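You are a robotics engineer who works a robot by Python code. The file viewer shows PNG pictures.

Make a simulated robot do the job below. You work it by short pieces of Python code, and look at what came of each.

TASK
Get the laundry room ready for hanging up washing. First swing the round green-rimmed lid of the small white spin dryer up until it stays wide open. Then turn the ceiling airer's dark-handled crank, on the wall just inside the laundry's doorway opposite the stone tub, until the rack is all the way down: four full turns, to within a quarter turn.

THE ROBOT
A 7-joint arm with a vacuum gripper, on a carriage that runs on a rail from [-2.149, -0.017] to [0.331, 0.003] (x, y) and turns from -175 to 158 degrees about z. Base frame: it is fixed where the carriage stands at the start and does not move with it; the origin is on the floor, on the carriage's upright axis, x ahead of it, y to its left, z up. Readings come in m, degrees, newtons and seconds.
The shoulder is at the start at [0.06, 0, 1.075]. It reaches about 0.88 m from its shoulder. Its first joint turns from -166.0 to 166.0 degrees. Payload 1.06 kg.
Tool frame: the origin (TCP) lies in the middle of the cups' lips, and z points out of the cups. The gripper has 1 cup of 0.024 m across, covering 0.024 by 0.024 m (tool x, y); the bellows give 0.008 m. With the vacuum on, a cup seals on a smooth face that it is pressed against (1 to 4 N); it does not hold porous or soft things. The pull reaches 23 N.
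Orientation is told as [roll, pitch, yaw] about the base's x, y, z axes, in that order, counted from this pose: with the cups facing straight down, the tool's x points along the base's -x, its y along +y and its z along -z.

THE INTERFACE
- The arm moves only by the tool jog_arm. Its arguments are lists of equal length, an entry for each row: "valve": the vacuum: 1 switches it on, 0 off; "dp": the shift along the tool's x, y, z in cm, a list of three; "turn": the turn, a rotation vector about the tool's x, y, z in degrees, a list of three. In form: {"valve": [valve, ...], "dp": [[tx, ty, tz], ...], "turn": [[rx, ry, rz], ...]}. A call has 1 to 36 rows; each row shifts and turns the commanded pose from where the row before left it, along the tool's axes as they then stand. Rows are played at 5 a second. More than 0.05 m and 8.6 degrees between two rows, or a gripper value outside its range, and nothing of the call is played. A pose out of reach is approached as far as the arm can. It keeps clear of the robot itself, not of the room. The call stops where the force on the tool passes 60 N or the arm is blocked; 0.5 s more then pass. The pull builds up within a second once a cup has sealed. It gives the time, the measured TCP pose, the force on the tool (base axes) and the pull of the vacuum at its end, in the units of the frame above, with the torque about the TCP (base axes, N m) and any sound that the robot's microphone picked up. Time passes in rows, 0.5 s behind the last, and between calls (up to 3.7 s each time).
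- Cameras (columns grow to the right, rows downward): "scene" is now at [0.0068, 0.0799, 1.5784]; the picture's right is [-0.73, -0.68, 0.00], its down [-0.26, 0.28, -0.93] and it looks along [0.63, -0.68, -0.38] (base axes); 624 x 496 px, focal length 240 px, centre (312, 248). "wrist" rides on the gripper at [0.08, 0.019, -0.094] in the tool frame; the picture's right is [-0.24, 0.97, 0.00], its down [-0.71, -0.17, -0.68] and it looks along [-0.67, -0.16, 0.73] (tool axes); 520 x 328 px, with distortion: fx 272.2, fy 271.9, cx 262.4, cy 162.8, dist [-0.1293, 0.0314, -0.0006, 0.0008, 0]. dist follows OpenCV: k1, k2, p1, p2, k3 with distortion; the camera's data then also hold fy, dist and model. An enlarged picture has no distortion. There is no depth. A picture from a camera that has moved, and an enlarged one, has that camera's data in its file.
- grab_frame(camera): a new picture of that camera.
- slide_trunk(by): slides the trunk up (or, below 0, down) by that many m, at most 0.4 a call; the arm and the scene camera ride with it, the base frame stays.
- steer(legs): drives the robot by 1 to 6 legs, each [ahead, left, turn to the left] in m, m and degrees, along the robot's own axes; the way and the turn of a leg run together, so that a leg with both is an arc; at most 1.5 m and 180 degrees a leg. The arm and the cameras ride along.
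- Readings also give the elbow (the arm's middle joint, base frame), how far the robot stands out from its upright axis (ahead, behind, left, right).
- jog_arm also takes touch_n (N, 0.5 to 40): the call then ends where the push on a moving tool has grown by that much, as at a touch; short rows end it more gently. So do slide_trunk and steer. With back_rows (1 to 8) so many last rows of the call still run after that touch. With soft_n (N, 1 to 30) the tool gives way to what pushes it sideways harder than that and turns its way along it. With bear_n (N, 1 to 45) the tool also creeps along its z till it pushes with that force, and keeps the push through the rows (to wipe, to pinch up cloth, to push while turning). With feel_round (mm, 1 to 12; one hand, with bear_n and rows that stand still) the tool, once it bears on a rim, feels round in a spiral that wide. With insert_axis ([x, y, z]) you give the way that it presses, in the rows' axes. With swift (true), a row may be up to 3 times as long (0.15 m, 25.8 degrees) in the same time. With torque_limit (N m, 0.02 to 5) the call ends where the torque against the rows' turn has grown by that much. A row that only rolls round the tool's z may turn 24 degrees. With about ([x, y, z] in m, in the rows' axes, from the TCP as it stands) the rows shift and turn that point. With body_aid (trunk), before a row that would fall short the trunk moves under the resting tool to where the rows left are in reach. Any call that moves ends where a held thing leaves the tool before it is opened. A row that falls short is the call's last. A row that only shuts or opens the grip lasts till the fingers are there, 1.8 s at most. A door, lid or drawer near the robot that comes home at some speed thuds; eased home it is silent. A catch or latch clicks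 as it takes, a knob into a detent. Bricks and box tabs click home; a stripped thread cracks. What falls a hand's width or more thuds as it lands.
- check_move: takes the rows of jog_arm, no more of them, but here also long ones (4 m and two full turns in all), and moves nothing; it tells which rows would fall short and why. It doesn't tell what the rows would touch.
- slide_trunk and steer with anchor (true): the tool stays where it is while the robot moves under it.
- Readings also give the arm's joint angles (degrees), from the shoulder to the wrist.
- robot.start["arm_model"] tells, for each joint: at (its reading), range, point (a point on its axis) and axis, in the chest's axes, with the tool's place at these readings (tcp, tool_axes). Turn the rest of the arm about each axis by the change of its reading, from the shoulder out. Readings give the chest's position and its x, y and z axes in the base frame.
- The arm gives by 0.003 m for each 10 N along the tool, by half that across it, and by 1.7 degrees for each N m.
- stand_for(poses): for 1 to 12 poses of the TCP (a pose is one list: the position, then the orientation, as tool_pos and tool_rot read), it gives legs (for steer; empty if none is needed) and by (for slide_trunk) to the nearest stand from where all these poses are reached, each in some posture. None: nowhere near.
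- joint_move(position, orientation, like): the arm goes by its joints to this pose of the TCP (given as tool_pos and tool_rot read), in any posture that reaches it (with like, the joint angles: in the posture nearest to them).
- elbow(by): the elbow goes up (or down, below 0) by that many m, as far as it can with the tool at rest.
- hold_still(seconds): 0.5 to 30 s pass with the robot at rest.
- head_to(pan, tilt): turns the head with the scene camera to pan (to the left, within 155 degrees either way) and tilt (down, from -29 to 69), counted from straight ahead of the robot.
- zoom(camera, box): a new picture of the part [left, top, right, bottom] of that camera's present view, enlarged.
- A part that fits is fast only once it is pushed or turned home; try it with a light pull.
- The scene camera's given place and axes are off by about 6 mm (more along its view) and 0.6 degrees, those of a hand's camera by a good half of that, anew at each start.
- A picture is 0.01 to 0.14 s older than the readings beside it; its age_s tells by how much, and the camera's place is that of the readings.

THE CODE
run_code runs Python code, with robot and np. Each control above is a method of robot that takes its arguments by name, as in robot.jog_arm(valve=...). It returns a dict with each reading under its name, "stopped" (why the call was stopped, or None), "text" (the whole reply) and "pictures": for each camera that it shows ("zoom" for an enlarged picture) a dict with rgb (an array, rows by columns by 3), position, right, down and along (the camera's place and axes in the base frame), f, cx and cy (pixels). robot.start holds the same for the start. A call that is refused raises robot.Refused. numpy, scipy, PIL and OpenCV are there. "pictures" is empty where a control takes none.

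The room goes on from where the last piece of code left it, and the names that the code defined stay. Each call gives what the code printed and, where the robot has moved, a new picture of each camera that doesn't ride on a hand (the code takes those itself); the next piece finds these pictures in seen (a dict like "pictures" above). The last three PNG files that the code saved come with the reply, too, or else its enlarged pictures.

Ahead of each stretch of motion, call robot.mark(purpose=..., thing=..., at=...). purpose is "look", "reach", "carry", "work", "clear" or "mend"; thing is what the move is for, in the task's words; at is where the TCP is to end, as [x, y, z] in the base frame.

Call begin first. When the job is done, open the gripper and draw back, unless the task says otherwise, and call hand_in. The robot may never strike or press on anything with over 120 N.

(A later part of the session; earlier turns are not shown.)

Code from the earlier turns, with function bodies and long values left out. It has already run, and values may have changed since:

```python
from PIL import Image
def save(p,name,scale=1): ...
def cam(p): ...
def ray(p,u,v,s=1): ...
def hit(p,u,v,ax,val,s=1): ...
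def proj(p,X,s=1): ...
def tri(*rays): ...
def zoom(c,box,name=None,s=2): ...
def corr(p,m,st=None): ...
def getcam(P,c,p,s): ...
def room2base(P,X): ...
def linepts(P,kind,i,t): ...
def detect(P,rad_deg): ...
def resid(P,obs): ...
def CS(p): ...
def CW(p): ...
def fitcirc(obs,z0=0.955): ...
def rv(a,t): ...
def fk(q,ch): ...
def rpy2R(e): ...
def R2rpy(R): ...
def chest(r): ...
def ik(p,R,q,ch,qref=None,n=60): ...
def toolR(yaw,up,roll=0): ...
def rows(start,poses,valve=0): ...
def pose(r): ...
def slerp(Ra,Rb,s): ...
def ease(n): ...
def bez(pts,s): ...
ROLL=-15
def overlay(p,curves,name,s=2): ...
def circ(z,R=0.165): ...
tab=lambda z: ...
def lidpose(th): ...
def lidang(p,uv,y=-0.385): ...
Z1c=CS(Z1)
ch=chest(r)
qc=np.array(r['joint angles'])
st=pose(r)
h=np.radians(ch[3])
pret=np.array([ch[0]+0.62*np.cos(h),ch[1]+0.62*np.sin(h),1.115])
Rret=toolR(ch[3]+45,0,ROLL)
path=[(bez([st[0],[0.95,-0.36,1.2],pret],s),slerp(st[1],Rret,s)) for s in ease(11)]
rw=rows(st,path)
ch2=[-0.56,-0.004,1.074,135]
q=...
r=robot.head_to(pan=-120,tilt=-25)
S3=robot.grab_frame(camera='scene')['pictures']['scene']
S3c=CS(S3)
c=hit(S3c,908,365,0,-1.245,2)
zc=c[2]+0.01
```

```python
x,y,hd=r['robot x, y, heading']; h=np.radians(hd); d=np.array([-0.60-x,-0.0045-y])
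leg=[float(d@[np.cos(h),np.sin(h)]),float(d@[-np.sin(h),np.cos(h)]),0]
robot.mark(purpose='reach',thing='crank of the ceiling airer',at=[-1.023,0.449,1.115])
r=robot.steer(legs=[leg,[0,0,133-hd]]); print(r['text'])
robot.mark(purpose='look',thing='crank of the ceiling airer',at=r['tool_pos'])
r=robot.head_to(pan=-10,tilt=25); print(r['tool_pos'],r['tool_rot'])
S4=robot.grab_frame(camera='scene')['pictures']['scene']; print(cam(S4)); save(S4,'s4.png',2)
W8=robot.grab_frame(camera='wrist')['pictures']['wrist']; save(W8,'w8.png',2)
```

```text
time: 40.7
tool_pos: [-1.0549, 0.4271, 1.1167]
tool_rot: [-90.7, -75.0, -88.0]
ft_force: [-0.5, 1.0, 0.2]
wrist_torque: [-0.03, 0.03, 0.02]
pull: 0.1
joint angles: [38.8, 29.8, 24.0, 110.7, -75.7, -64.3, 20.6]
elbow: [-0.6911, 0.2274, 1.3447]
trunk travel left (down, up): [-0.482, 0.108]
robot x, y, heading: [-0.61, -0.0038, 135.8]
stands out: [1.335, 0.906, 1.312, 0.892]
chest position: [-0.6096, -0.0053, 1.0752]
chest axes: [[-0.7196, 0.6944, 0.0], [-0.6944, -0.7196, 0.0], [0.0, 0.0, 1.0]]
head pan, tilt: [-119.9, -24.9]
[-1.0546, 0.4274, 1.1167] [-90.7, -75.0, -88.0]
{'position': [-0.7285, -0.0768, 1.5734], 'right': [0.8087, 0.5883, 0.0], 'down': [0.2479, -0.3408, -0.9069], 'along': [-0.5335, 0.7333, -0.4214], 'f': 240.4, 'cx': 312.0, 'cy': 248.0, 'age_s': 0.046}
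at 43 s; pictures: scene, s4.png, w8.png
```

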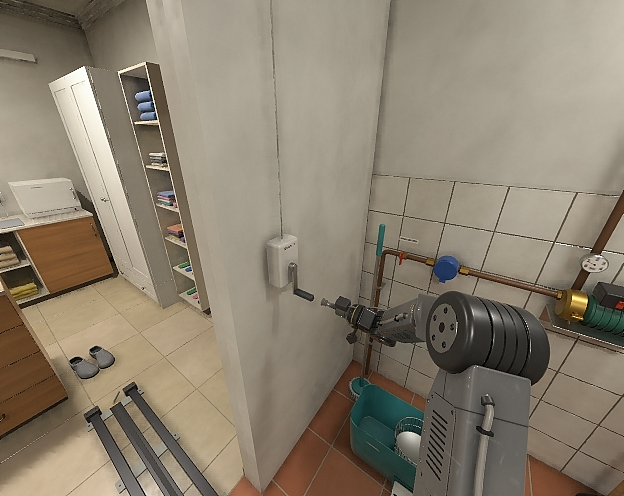

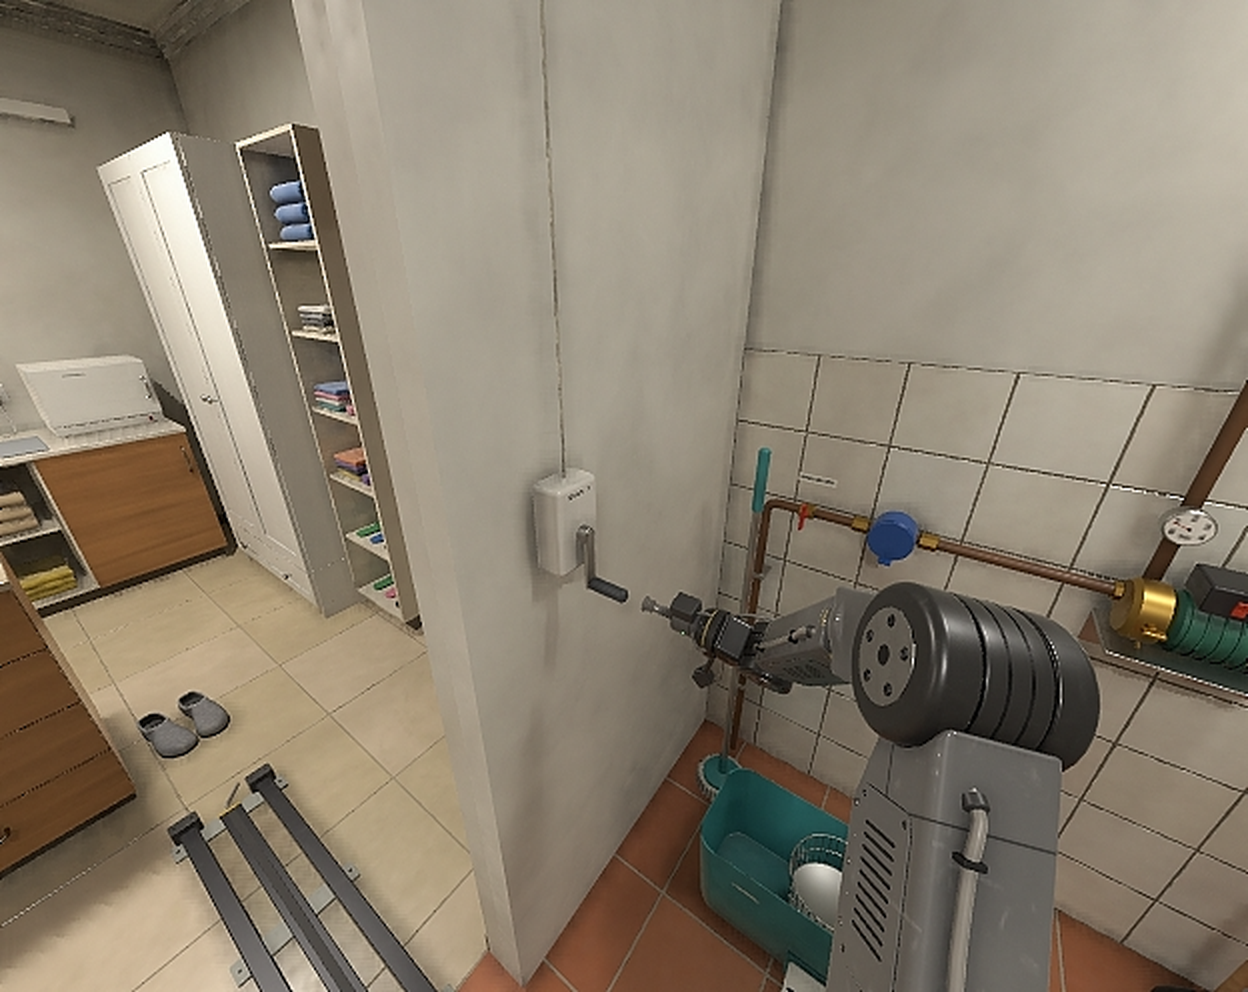

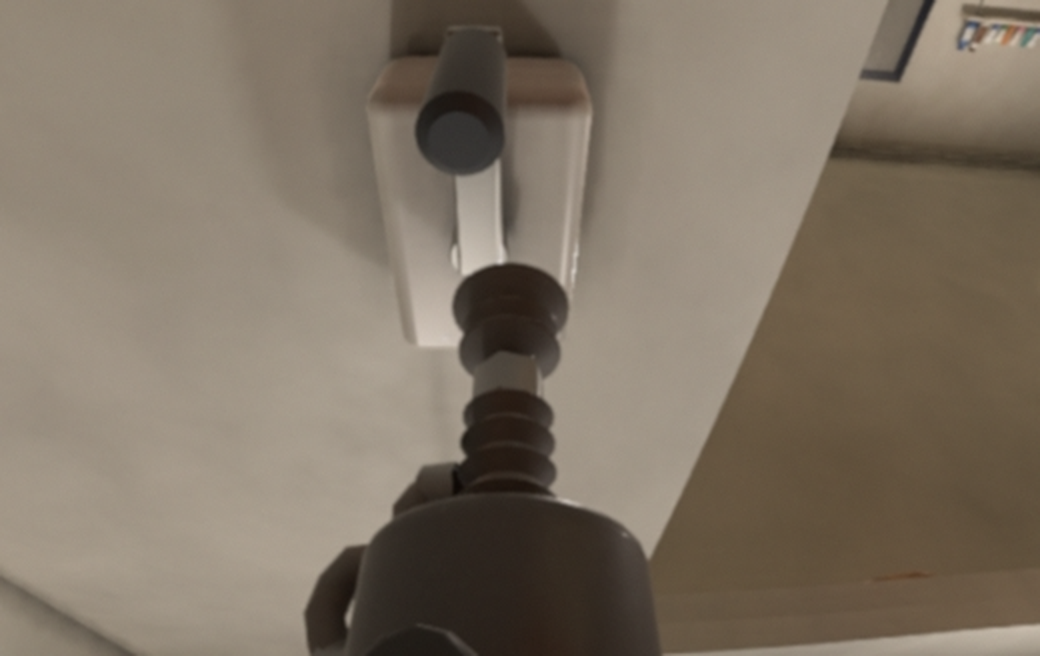

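```python
Z15=zoom('scene',[250,228,360,316],'z15.png')
Z16=zoom('wrist',[170,5,310,93],'z16.png')
Z17=zoom('wrist',[170,85,320,180],'z17.png')
```

```text
at 43 s; pictures: z15.png, z16.png, z17.png
```

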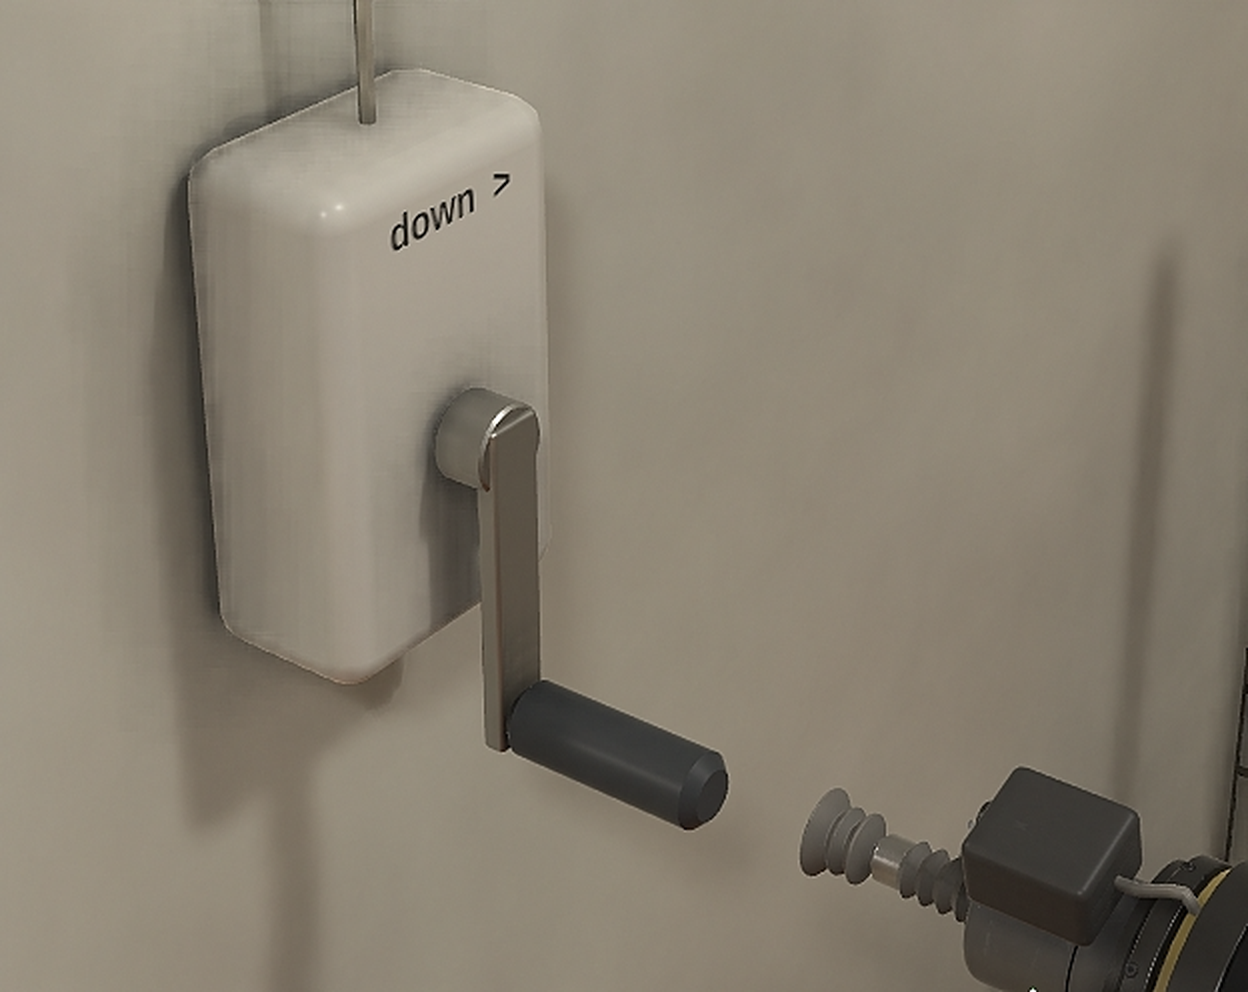

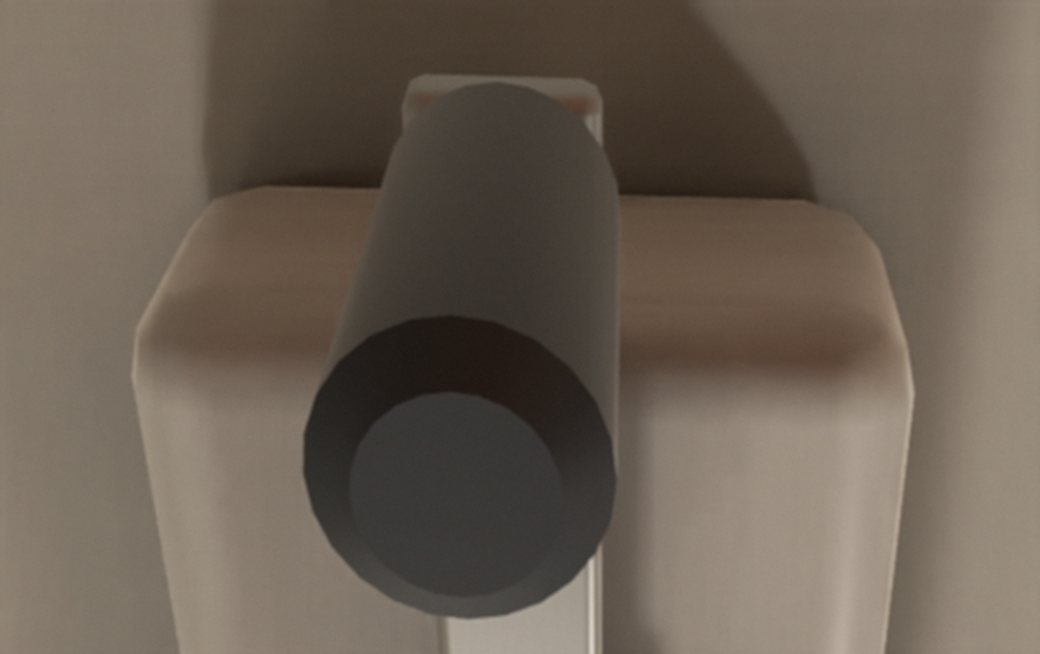

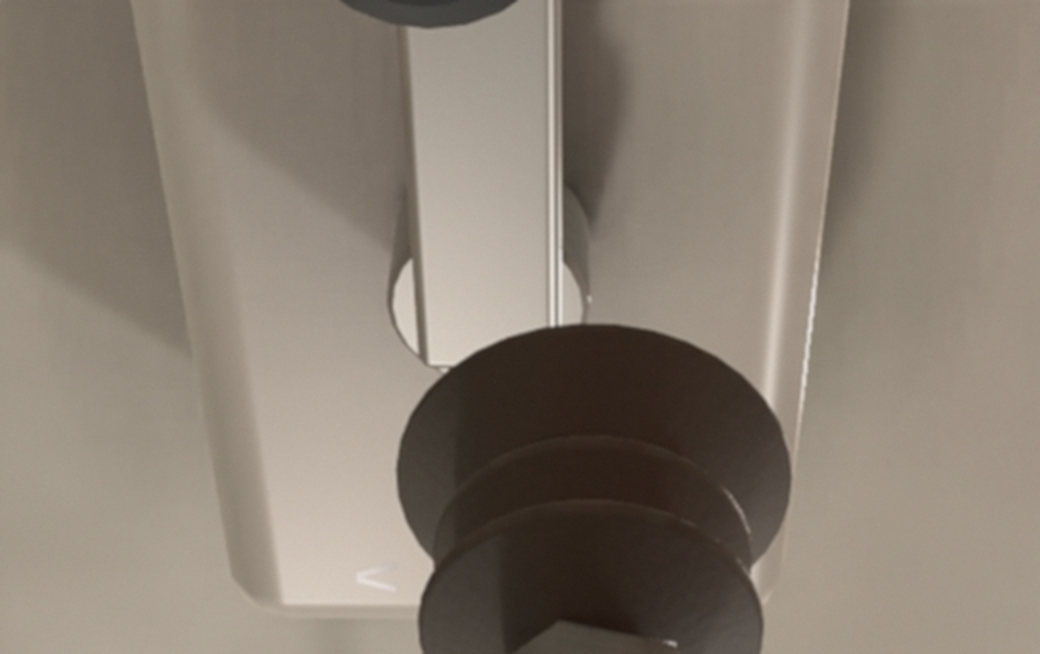

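```python
Z15c=CS(Z15);Z16c=CW(Z16);Z17c=CW(Z17)
G={'tip':[(Z15c,711,793),(Z16c,455,493),(Z1c,668,841)],'hub':[(Z15c,510,446),(Z17c,488,305),(Z1c,592,485)],
'corner':[(Z15c,535,410),(Z17c,427,365),(Z1c,622,459)],'arrow':[(Z15c,511,181),(Z17c,355,575),(Z1c,647,244)],
'armbot':[(Z15c,502,751),(Z16c,600,108)]}
for k,v in G.items():
    print(k,*tri(*[ray(*o,2) for o in v]))
    if len(v)==3:
        for i,j in [(0,1),(0,2),(1,2)]:
            X,e=tri(ray(*v[i],2),ray(*v[j],2)); print('    ',i,j,X,np.round(e[0],4))
tp,TR=pose(r)
print(proj(Z15c,tp,2),proj(Z17c,tp,2))
print('handle dia',311/2/Z16['f']*((tri(*[ray(*o,2) for o in G['tip']])[0]-Z16c['position'])@Z16c['along']))
a=np.radians(np.arange(0,361,10))
def ring(c,R,rad): return c+rad*(np.outer(np.cos(a),R[:,0])+np.outer(np.sin(a),R[:,1]))
Z18=zoom('scene',[312,284,362,324])
overlay(CS(Z18),[(ring(tp-d*TR[:,2],TR,rad),col) for d,rad,col in [(0,0.012,'red'),(0.016,0.01,'yellow'),(0.026,0.007,'cyan'),(0.04,0.008,'yellow'),(0.055,0.008,'red'),(0.065,0.023,'lime')]],'o1.png')
```

```text
tip [-1.099   0.4427  1.1001] [0.00032369676012548567, 0.0012608580784009137, 0.0012739774073927742]
     0 1 [-1.0991  0.4418  1.1004] 0.0006
     0 2 [-1.1003  0.4443  1.099 ] 0.0001
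     1 2 [-1.0984  0.4426  1.0999] 0.0012
hub [-1.1717  0.4423  1.1899] [0.0006644493210316321, 0.0013599107798417174, 0.0007592732816864862]
     0 1 [-1.1717  0.4418  1.19  ] 0.001
     0 2 [-1.1718  0.4431  1.19  ] 0.0001
     1 2 [-1.172   0.4421  1.1897] 0.001
corner [-1.1693  0.4512  1.1982] [0.0008382647957073179, 0.001644675039085198, 0.0011910151408120544]
     0 1 [-1.1694  0.4505  1.1987] 0.0011
     0 2 [-1.1701  0.4527  1.1978] 0.0004
     1 2 [-1.169   0.4509  1.1978] 0.0014
arrow [-1.1907  0.4677  1.2604] [0.0008902800317544386, 0.0016792647885268777, 0.001332389074433727]
     0 1 [-1.1902  0.4669  1.2598] 0.0011
     0 2 [-1.1901  0.4684  1.2607] 0.0007
     1 2 [-1.1919  0.4677  1.2608] 0.0013
armbot [-1.1683  0.4313  1.092 ] [0.0002793209120515593, 0.00027932091205158167]
[[811.4352 829.2078]] [[611.5887 472.8046]]
handle dia 0.022757540462029126
at 43 s; pictures: o1.png
```

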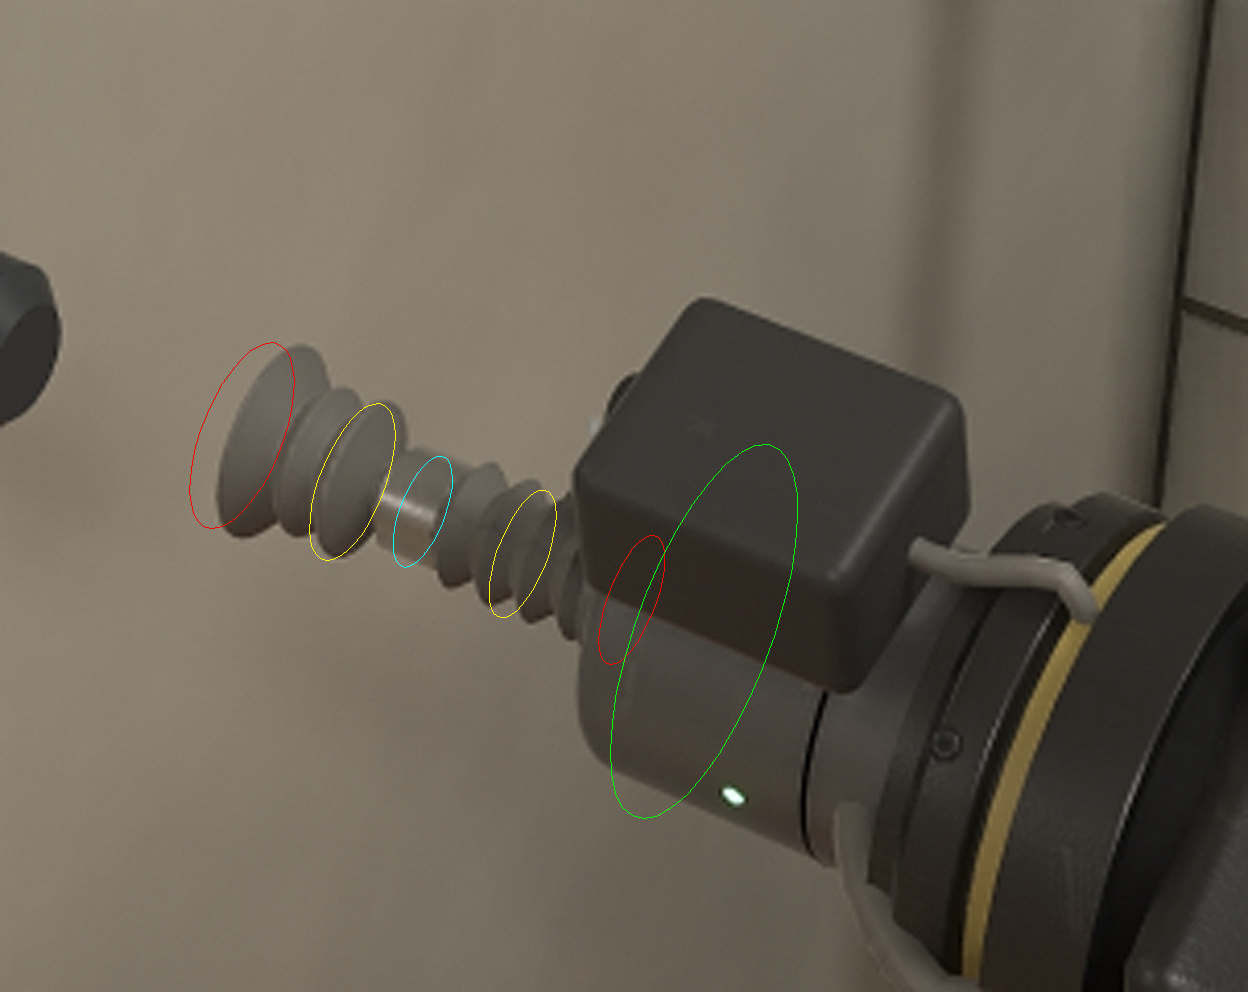

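```python
YC,ZC,XP,RP=0.4412,1.190,-1.131,0.093
Rc=toolR(180.4,0,ROLL)
def cp(phi,rad=None):
    rad=RP if rad is None else rad; t=np.radians(phi)
    return np.array([XP,YC-rad*np.sin(t),ZC-rad*np.cos(t)]),Rc
st=pose(r); pe=cp(-22)[0]
path=[(bez([st[0],[-1.060,0.482,1.106],[-1.080,0.480,1.105],pe],s),slerp(st[1],Rc,s)) for s in (0.1,0.25,0.45,0.65,0.82,0.94,1)]
print([p for p,_ in path])
robot.mark(purpose='reach',thing='crank of the ceiling airer',at=pe.tolist())
r=robot.jog_arm(**rows(st,path)); print(r['text'])
Z19=zoom('scene',[250,228,360,316],'z19.png')
if r['stopped'] is None and np.linalg.norm(r['ft_force'])<3:
    robot.mark(purpose='work',thing='crank of the ceiling airer',at=cp(-16)[0].tolist())
    st=path[-1]; path=[cp(a_) for a_ in (-16,-10,-4,2)]
    r=robot.jog_arm(**rows(st,path),touch_n=28); print(r['text']); cmd=path[-1]; print(cmd[0])
    Z20=zoom('scene',[250,228,360,316],'z20.png')
    W9=robot.grab_frame(camera='wrist')['pictures']['wrist']; save(W9,'w9.png',2)
```

```text
[array([-1.0567,  0.4421,  1.1138]), array([-1.0616,  0.4586,  1.1103]), array([-1.0723,  0.4717,  1.1072]), array([-1.0881,  0.4771,  1.1054]), array([-1.1064,  0.4777,  1.1045]), array([-1.1222,  0.4767,  1.104 ]), array([-1.131 ,  0.476 ,  1.1038])]
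time: 44.8
tool_pos: [-1.1306, 0.4767, 1.1041]
tool_rot: [-90.7, -75.0, -88.6]
ft_force: [0.1, -0.3, 0.5]
wrist_torque: [0.0, 0.0, 0.0]
pull: 0.0
joint angles: [30.7, 42.1, 23.6, 92.2, -76.5, -56.5, 24.5]
elbow: [-0.732, 0.2689, 1.2973]
joints allow a turn about the tool's z of: [150.0, -200.0]
trunk travel left (down, up): [-0.482, 0.108]
robot x, y, heading: [-0.61, -0.0038, 135.8]
stands out: [1.334, 0.906, 1.313, 0.892]
chest position: [-0.6096, -0.0052, 1.0752]
chest axes: [[-0.7192, 0.6948, -0.0001], [-0.6948, -0.7192, 0.0], [-0.0001, 0.0001, 1.0]]
head pan, tilt: [-10.0, 24.9]
time: 46.8
tool_pos: [-1.1274, 0.444, 1.0973]
tool_rot: [-90.8, -75.2, -88.9]
ft_force: [0.5, 7.7, 2.2]
wrist_torque: [-0.06, 0.0, -0.02]
pull: 0.0
joint angles: [30.8, 38.6, 24.9, 99.9, -71.7, -56.6, 18.8]
elbow: [-0.7274, 0.2566, 1.3127]
joints allow a turn about the tool's z of: [150.0, -190.0]
trunk travel left (down, up): [-0.482, 0.108]
robot x, y, heading: [-0.61, -0.0038, 135.8]
stands out: [1.334, 0.906, 1.313, 0.892]
chest position: [-0.6081, -0.0037, 1.0748]
chest axes: [[-0.7192, 0.6948, -0.0003], [-0.6948, -0.7192, 0.0006], [0.0002, 0.0007, 1.0]]
head pan, tilt: [-10.0, 24.9]
[-1.131   0.438   1.0971]
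at 47 s; pictures: scene, z19.png, z20.png, w9.png
```

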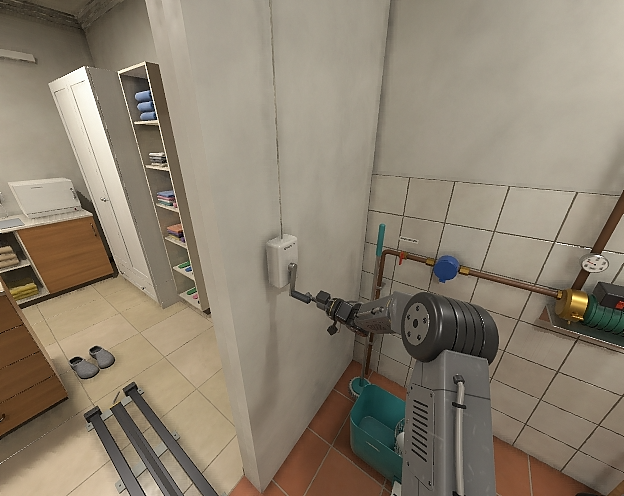

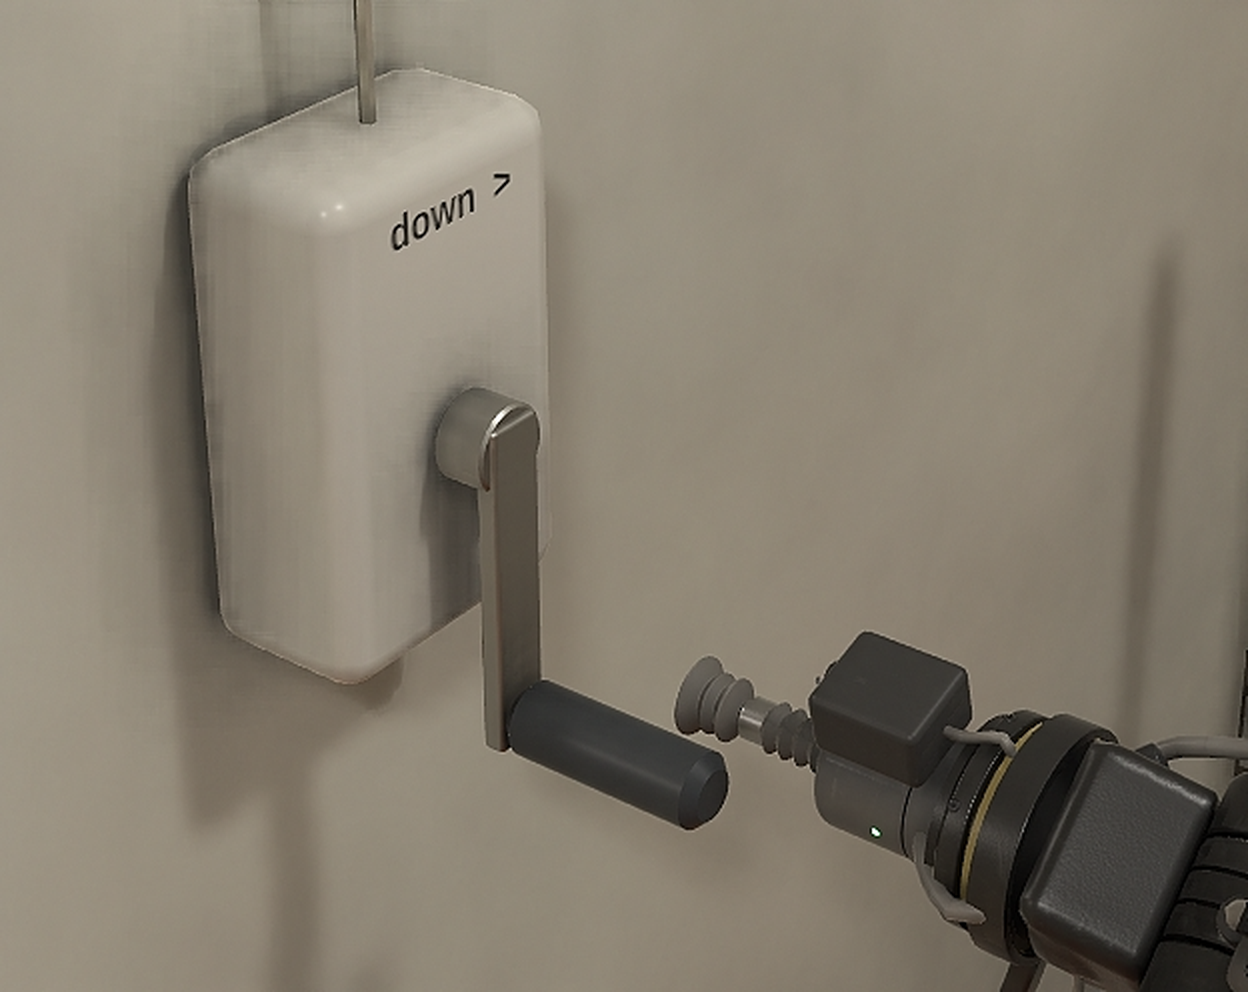

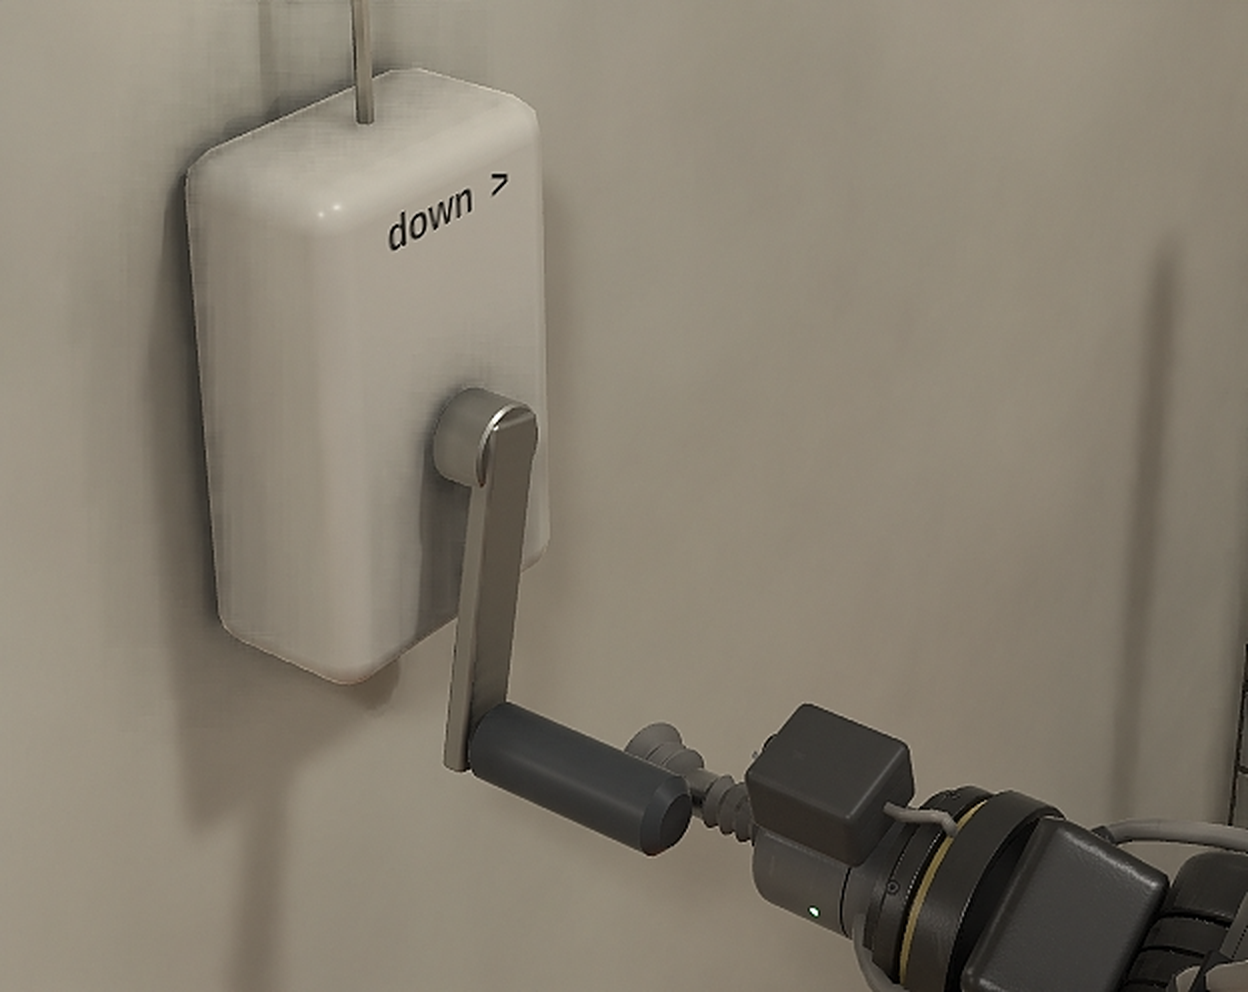

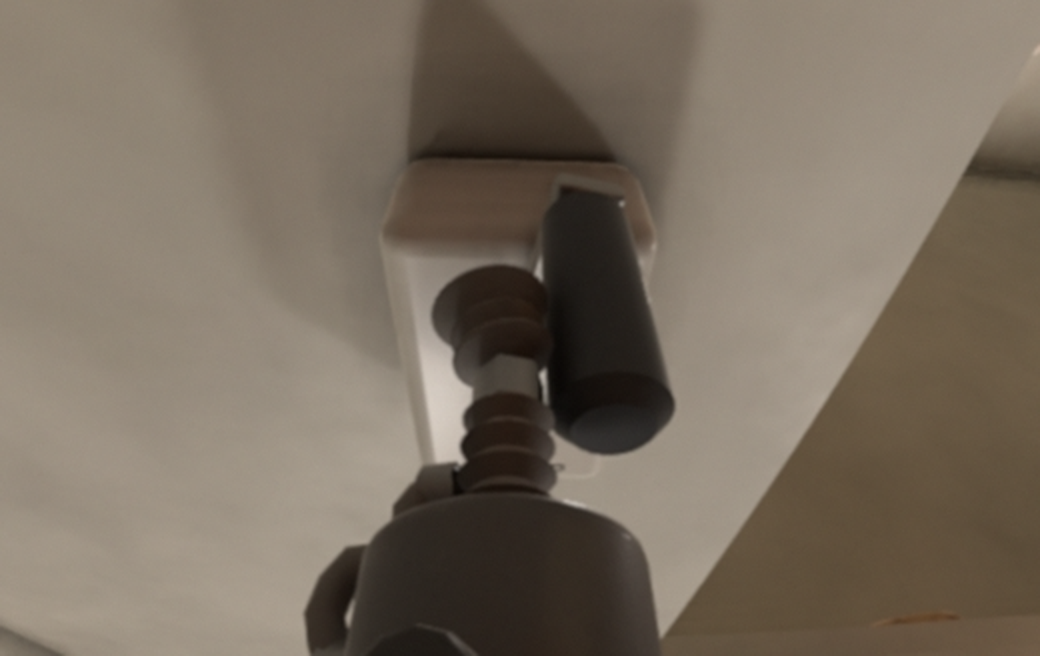

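```python
XP,RP=-1.135,0.0935
def report(r,phi):
    p=np.array(r['tool_pos']); f=np.array(r['ft_force'])
    ang=np.degrees(np.arctan2(-(p[1]-YC),-(p[2]-ZC))); ang+=360*round((phi-ang)/360)
    t=np.radians(ang+12); rad=np.array([0,-np.sin(t),-np.cos(t)]); tan=np.array([0,-np.cos(t),np.sin(t)])
    print('stopped',r['stopped'],'phi',phi,'meas',round(ang,1),'R',round(np.hypot(p[1]-YC,p[2]-ZC),4),'err',p-cp(phi)[0],'Ft,Fr,Fx',round(f@tan,1),round(f@rad,1),f[0])
path=[cp(a_) for a_ in (10,22,36,52,68,84,100,116,132,148,164,180)]
r=robot.jog_arm(**rows(cmd,path)); print(r['text']); cmd=path[-1]; report(r,180)
Z21=zoom('scene',[250,218,360,306],'z21.png')
W10=robot.grab_frame(camera='wrist')['pictures']['wrist']; save(W10,'w10.png',2)
```

```text
time: 49.6
tool_pos: [-1.135, 0.4401, 1.2826]
tool_rot: [-90.9, -75.0, -88.2]
ft_force: [0.2, -0.6, 0.9]
wrist_torque: [0.01, 0.0, -0.07]
pull: 0.1
joint angles: [31.1, 23.7, 26.6, 88.7, -83.5, -50.6, 48.9]
elbow: [-0.7107, 0.1913, 1.3631]
joints allow a turn about the tool's z of: [120.0, -220.0]
trunk travel left (down, up): [-0.482, 0.108]
robot x, y, heading: [-0.61, -0.0038, 135.8]
stands out: [1.334, 0.906, 1.313, 0.892]
chest position: [-0.6095, -0.0047, 1.0753]
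chest axes: [[-0.7192, 0.6948, 0.0003], [-0.6948, -0.7192, -0.0003], [0.0, -0.0004, 1.0]]
head pan, tilt: [-9.9, 24.9]
stopped None phi 180 meas 179.3 R 0.0926 err [ 0.     -0.0011 -0.0009] Ft,Fr,Fx -0.8 0.8 0.2
at 50 s; pictures: scene, z21.png, w10.png
```

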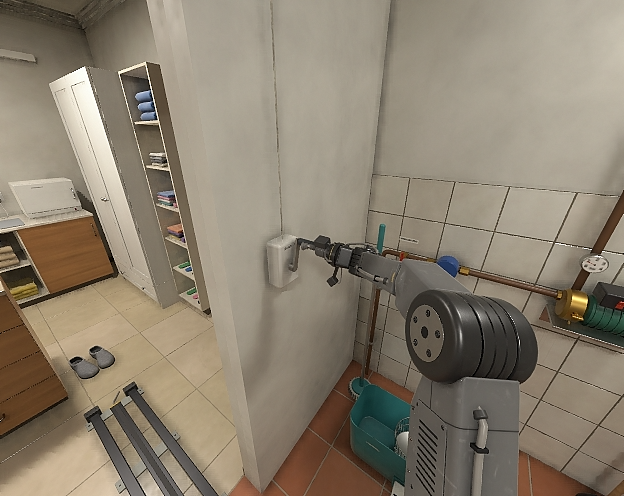

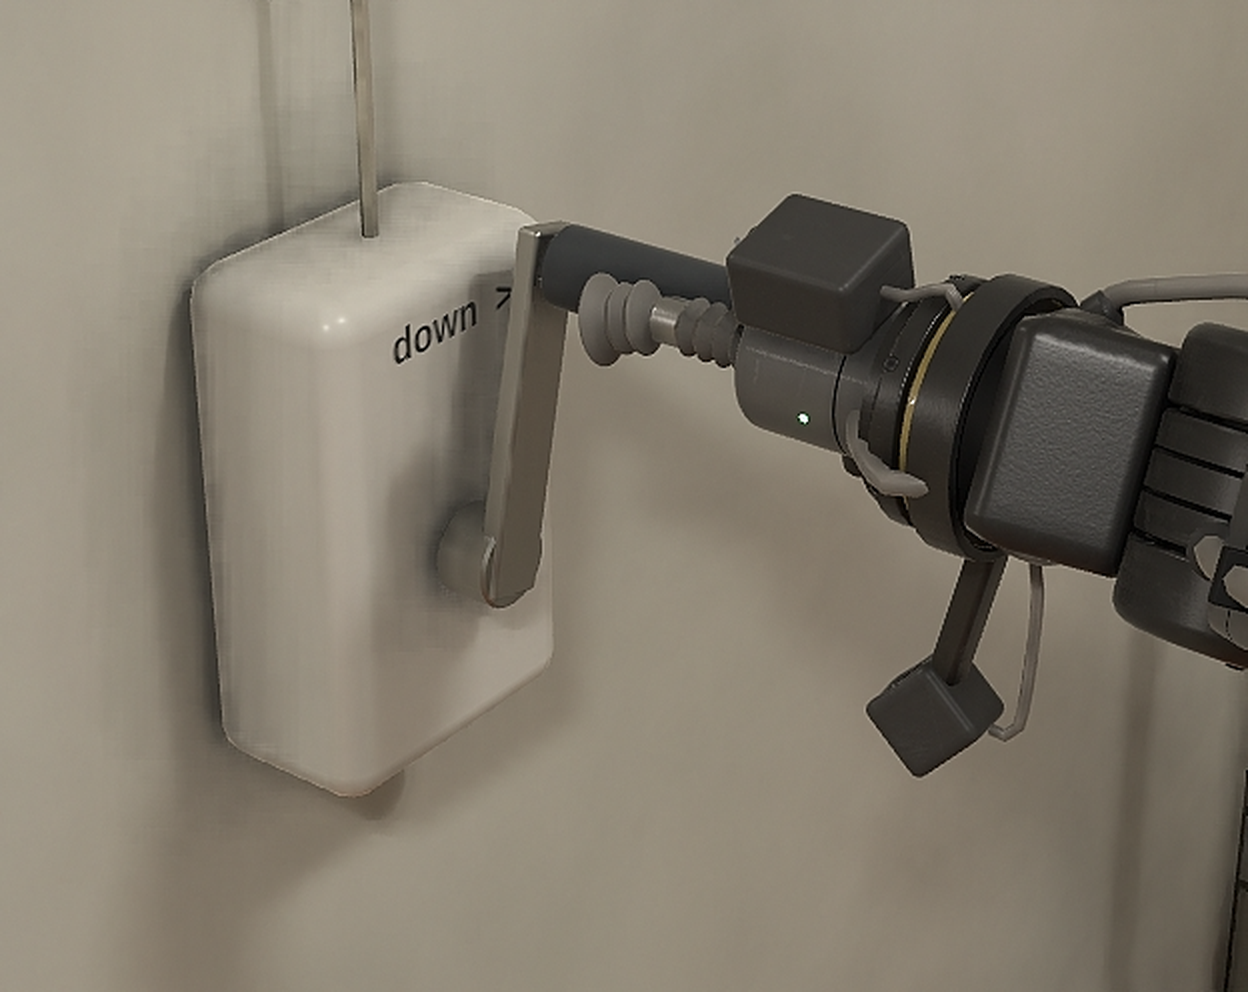

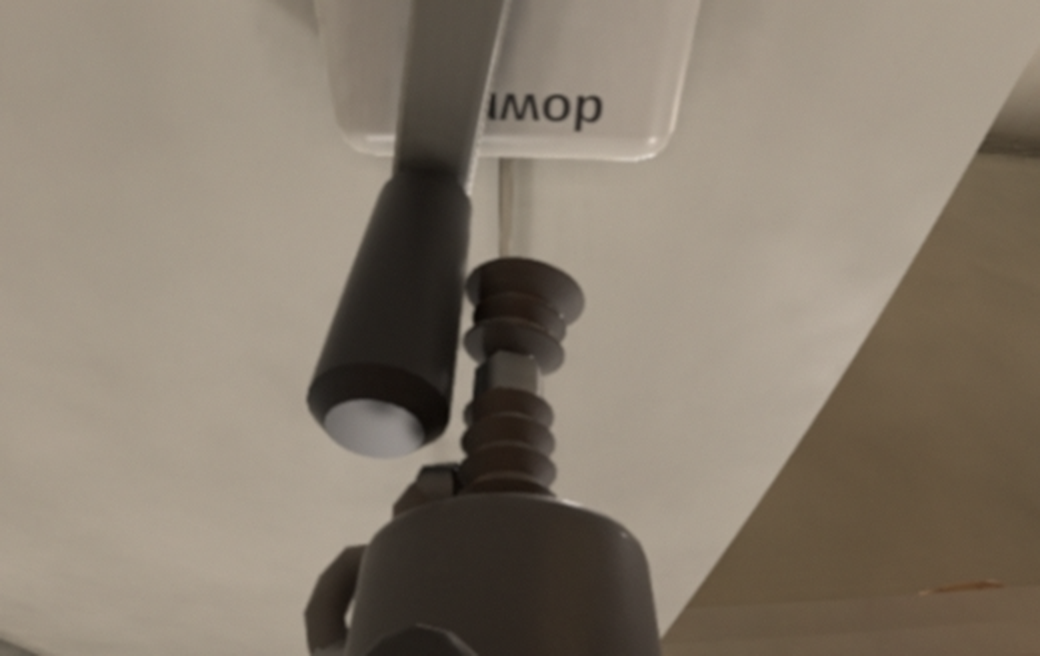

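```python
path=[cp(a_) for a_ in [190]+list(np.linspace(207,792,35))]
r=robot.jog_arm(**rows(cmd,path)); print(r['text']); cmd=path[-1]; report(r,792)
Z22=zoom('scene',[240,218,360,313],'z22.png')
W11=robot.grab_frame(camera='wrist')['pictures']['wrist']; save(W11,'w11.png',2)
```

```text
time: 57.3
tool_pos: [-1.1328, 0.3529, 1.1593]
tool_rot: [-90.4, -75.1, -89.2]
ft_force: [-0.7, 1.2, -0.8]
wrist_torque: [0.01, 0.0, 0.04]
pull: 0.0
joint angles: [39.5, 25.4, 41.4, 113.9, -63.7, -49.7, 14.9]
elbow: [-0.6975, 0.2018, 1.3622]
joints allow a turn about the tool's z of: [360.0, -190.0]
trunk travel left (down, up): [-0.482, 0.108]
robot x, y, heading: [-0.61, -0.0038, 135.8]
stands out: [1.334, 0.906, 1.313, 0.892]
chest position: [-0.6089, -0.0054, 1.0763]
chest axes: [[-0.7192, 0.6948, -0.0004], [-0.6948, -0.7192, 0.0002], [-0.0001, 0.0004, 1.0]]
head pan, tilt: [-10.0, 24.9]
stopped None phi 792 meas 790.8 R 0.0935 err [ 0.0022  0.0006 -0.0018] Ft,Fr,Fx -0.9 -1.1 -0.7
at 57 s; pictures: scene, z22.png, w11.png
```

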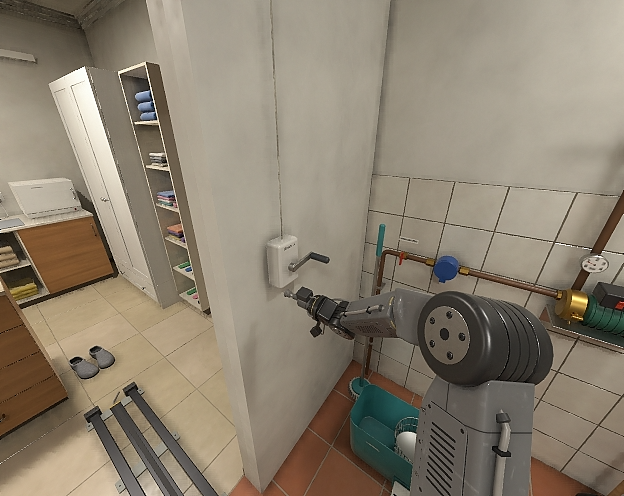

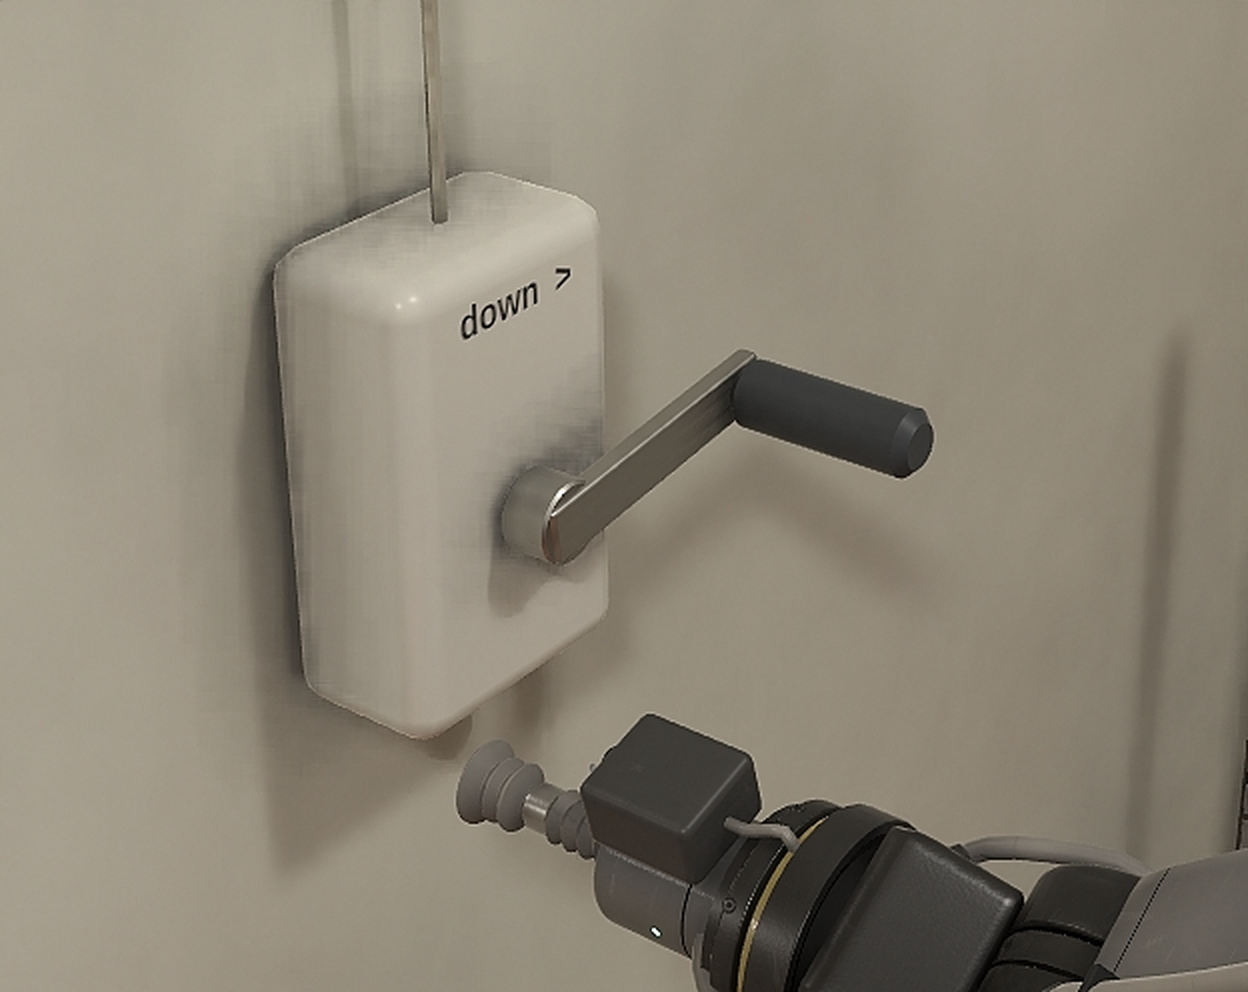

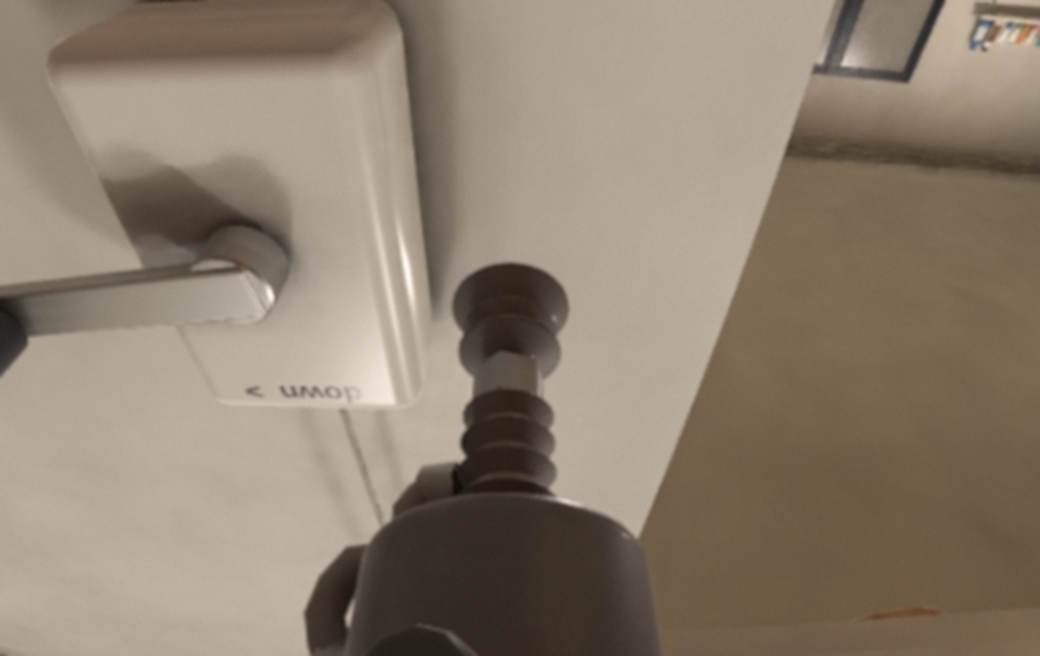

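```python
def hang(p,uv,x=-1.099):
    X=hit(p,*uv,0,x,2); return X,np.degrees(np.arctan2(-(X[1]-0.4425),-(X[2]-ZC)))%360,np.hypot(X[1]-0.4425,X[2]-ZC)
print(hang(CS(Z22),(920,444)))
robot.mark(purpose='look',thing='rack of the ceiling airer',at=r['tool_pos'])
r=robot.head_to(pan=-80,tilt=-20)
S5=robot.grab_frame(camera='scene')['pictures']['scene']; print(cam(S5)); save(S5,'s5.png',2)
Image.fromarray(S3['rgb'][0:160,380:540]).resize((960,960),Image.LANCZOS).save('s3c.png')
```

```text
(array([-1.099 ,  0.5317,  1.2022]), np.float64(262.2080193898685), np.float64(0.09000843204154325))
{'position': [-0.6255, -0.0879, 1.6481], 'right': [0.8292, -0.559, 0.0], 'down': [0.1903, 0.2822, -0.9403], 'along': [0.5256, 0.7796, 0.3404], 'f': 240.4, 'cx': 312.0, 'cy': 248.0, 'age_s': 0.03}
at 59 s; pictures: scene, s5.png, s3c.png
```

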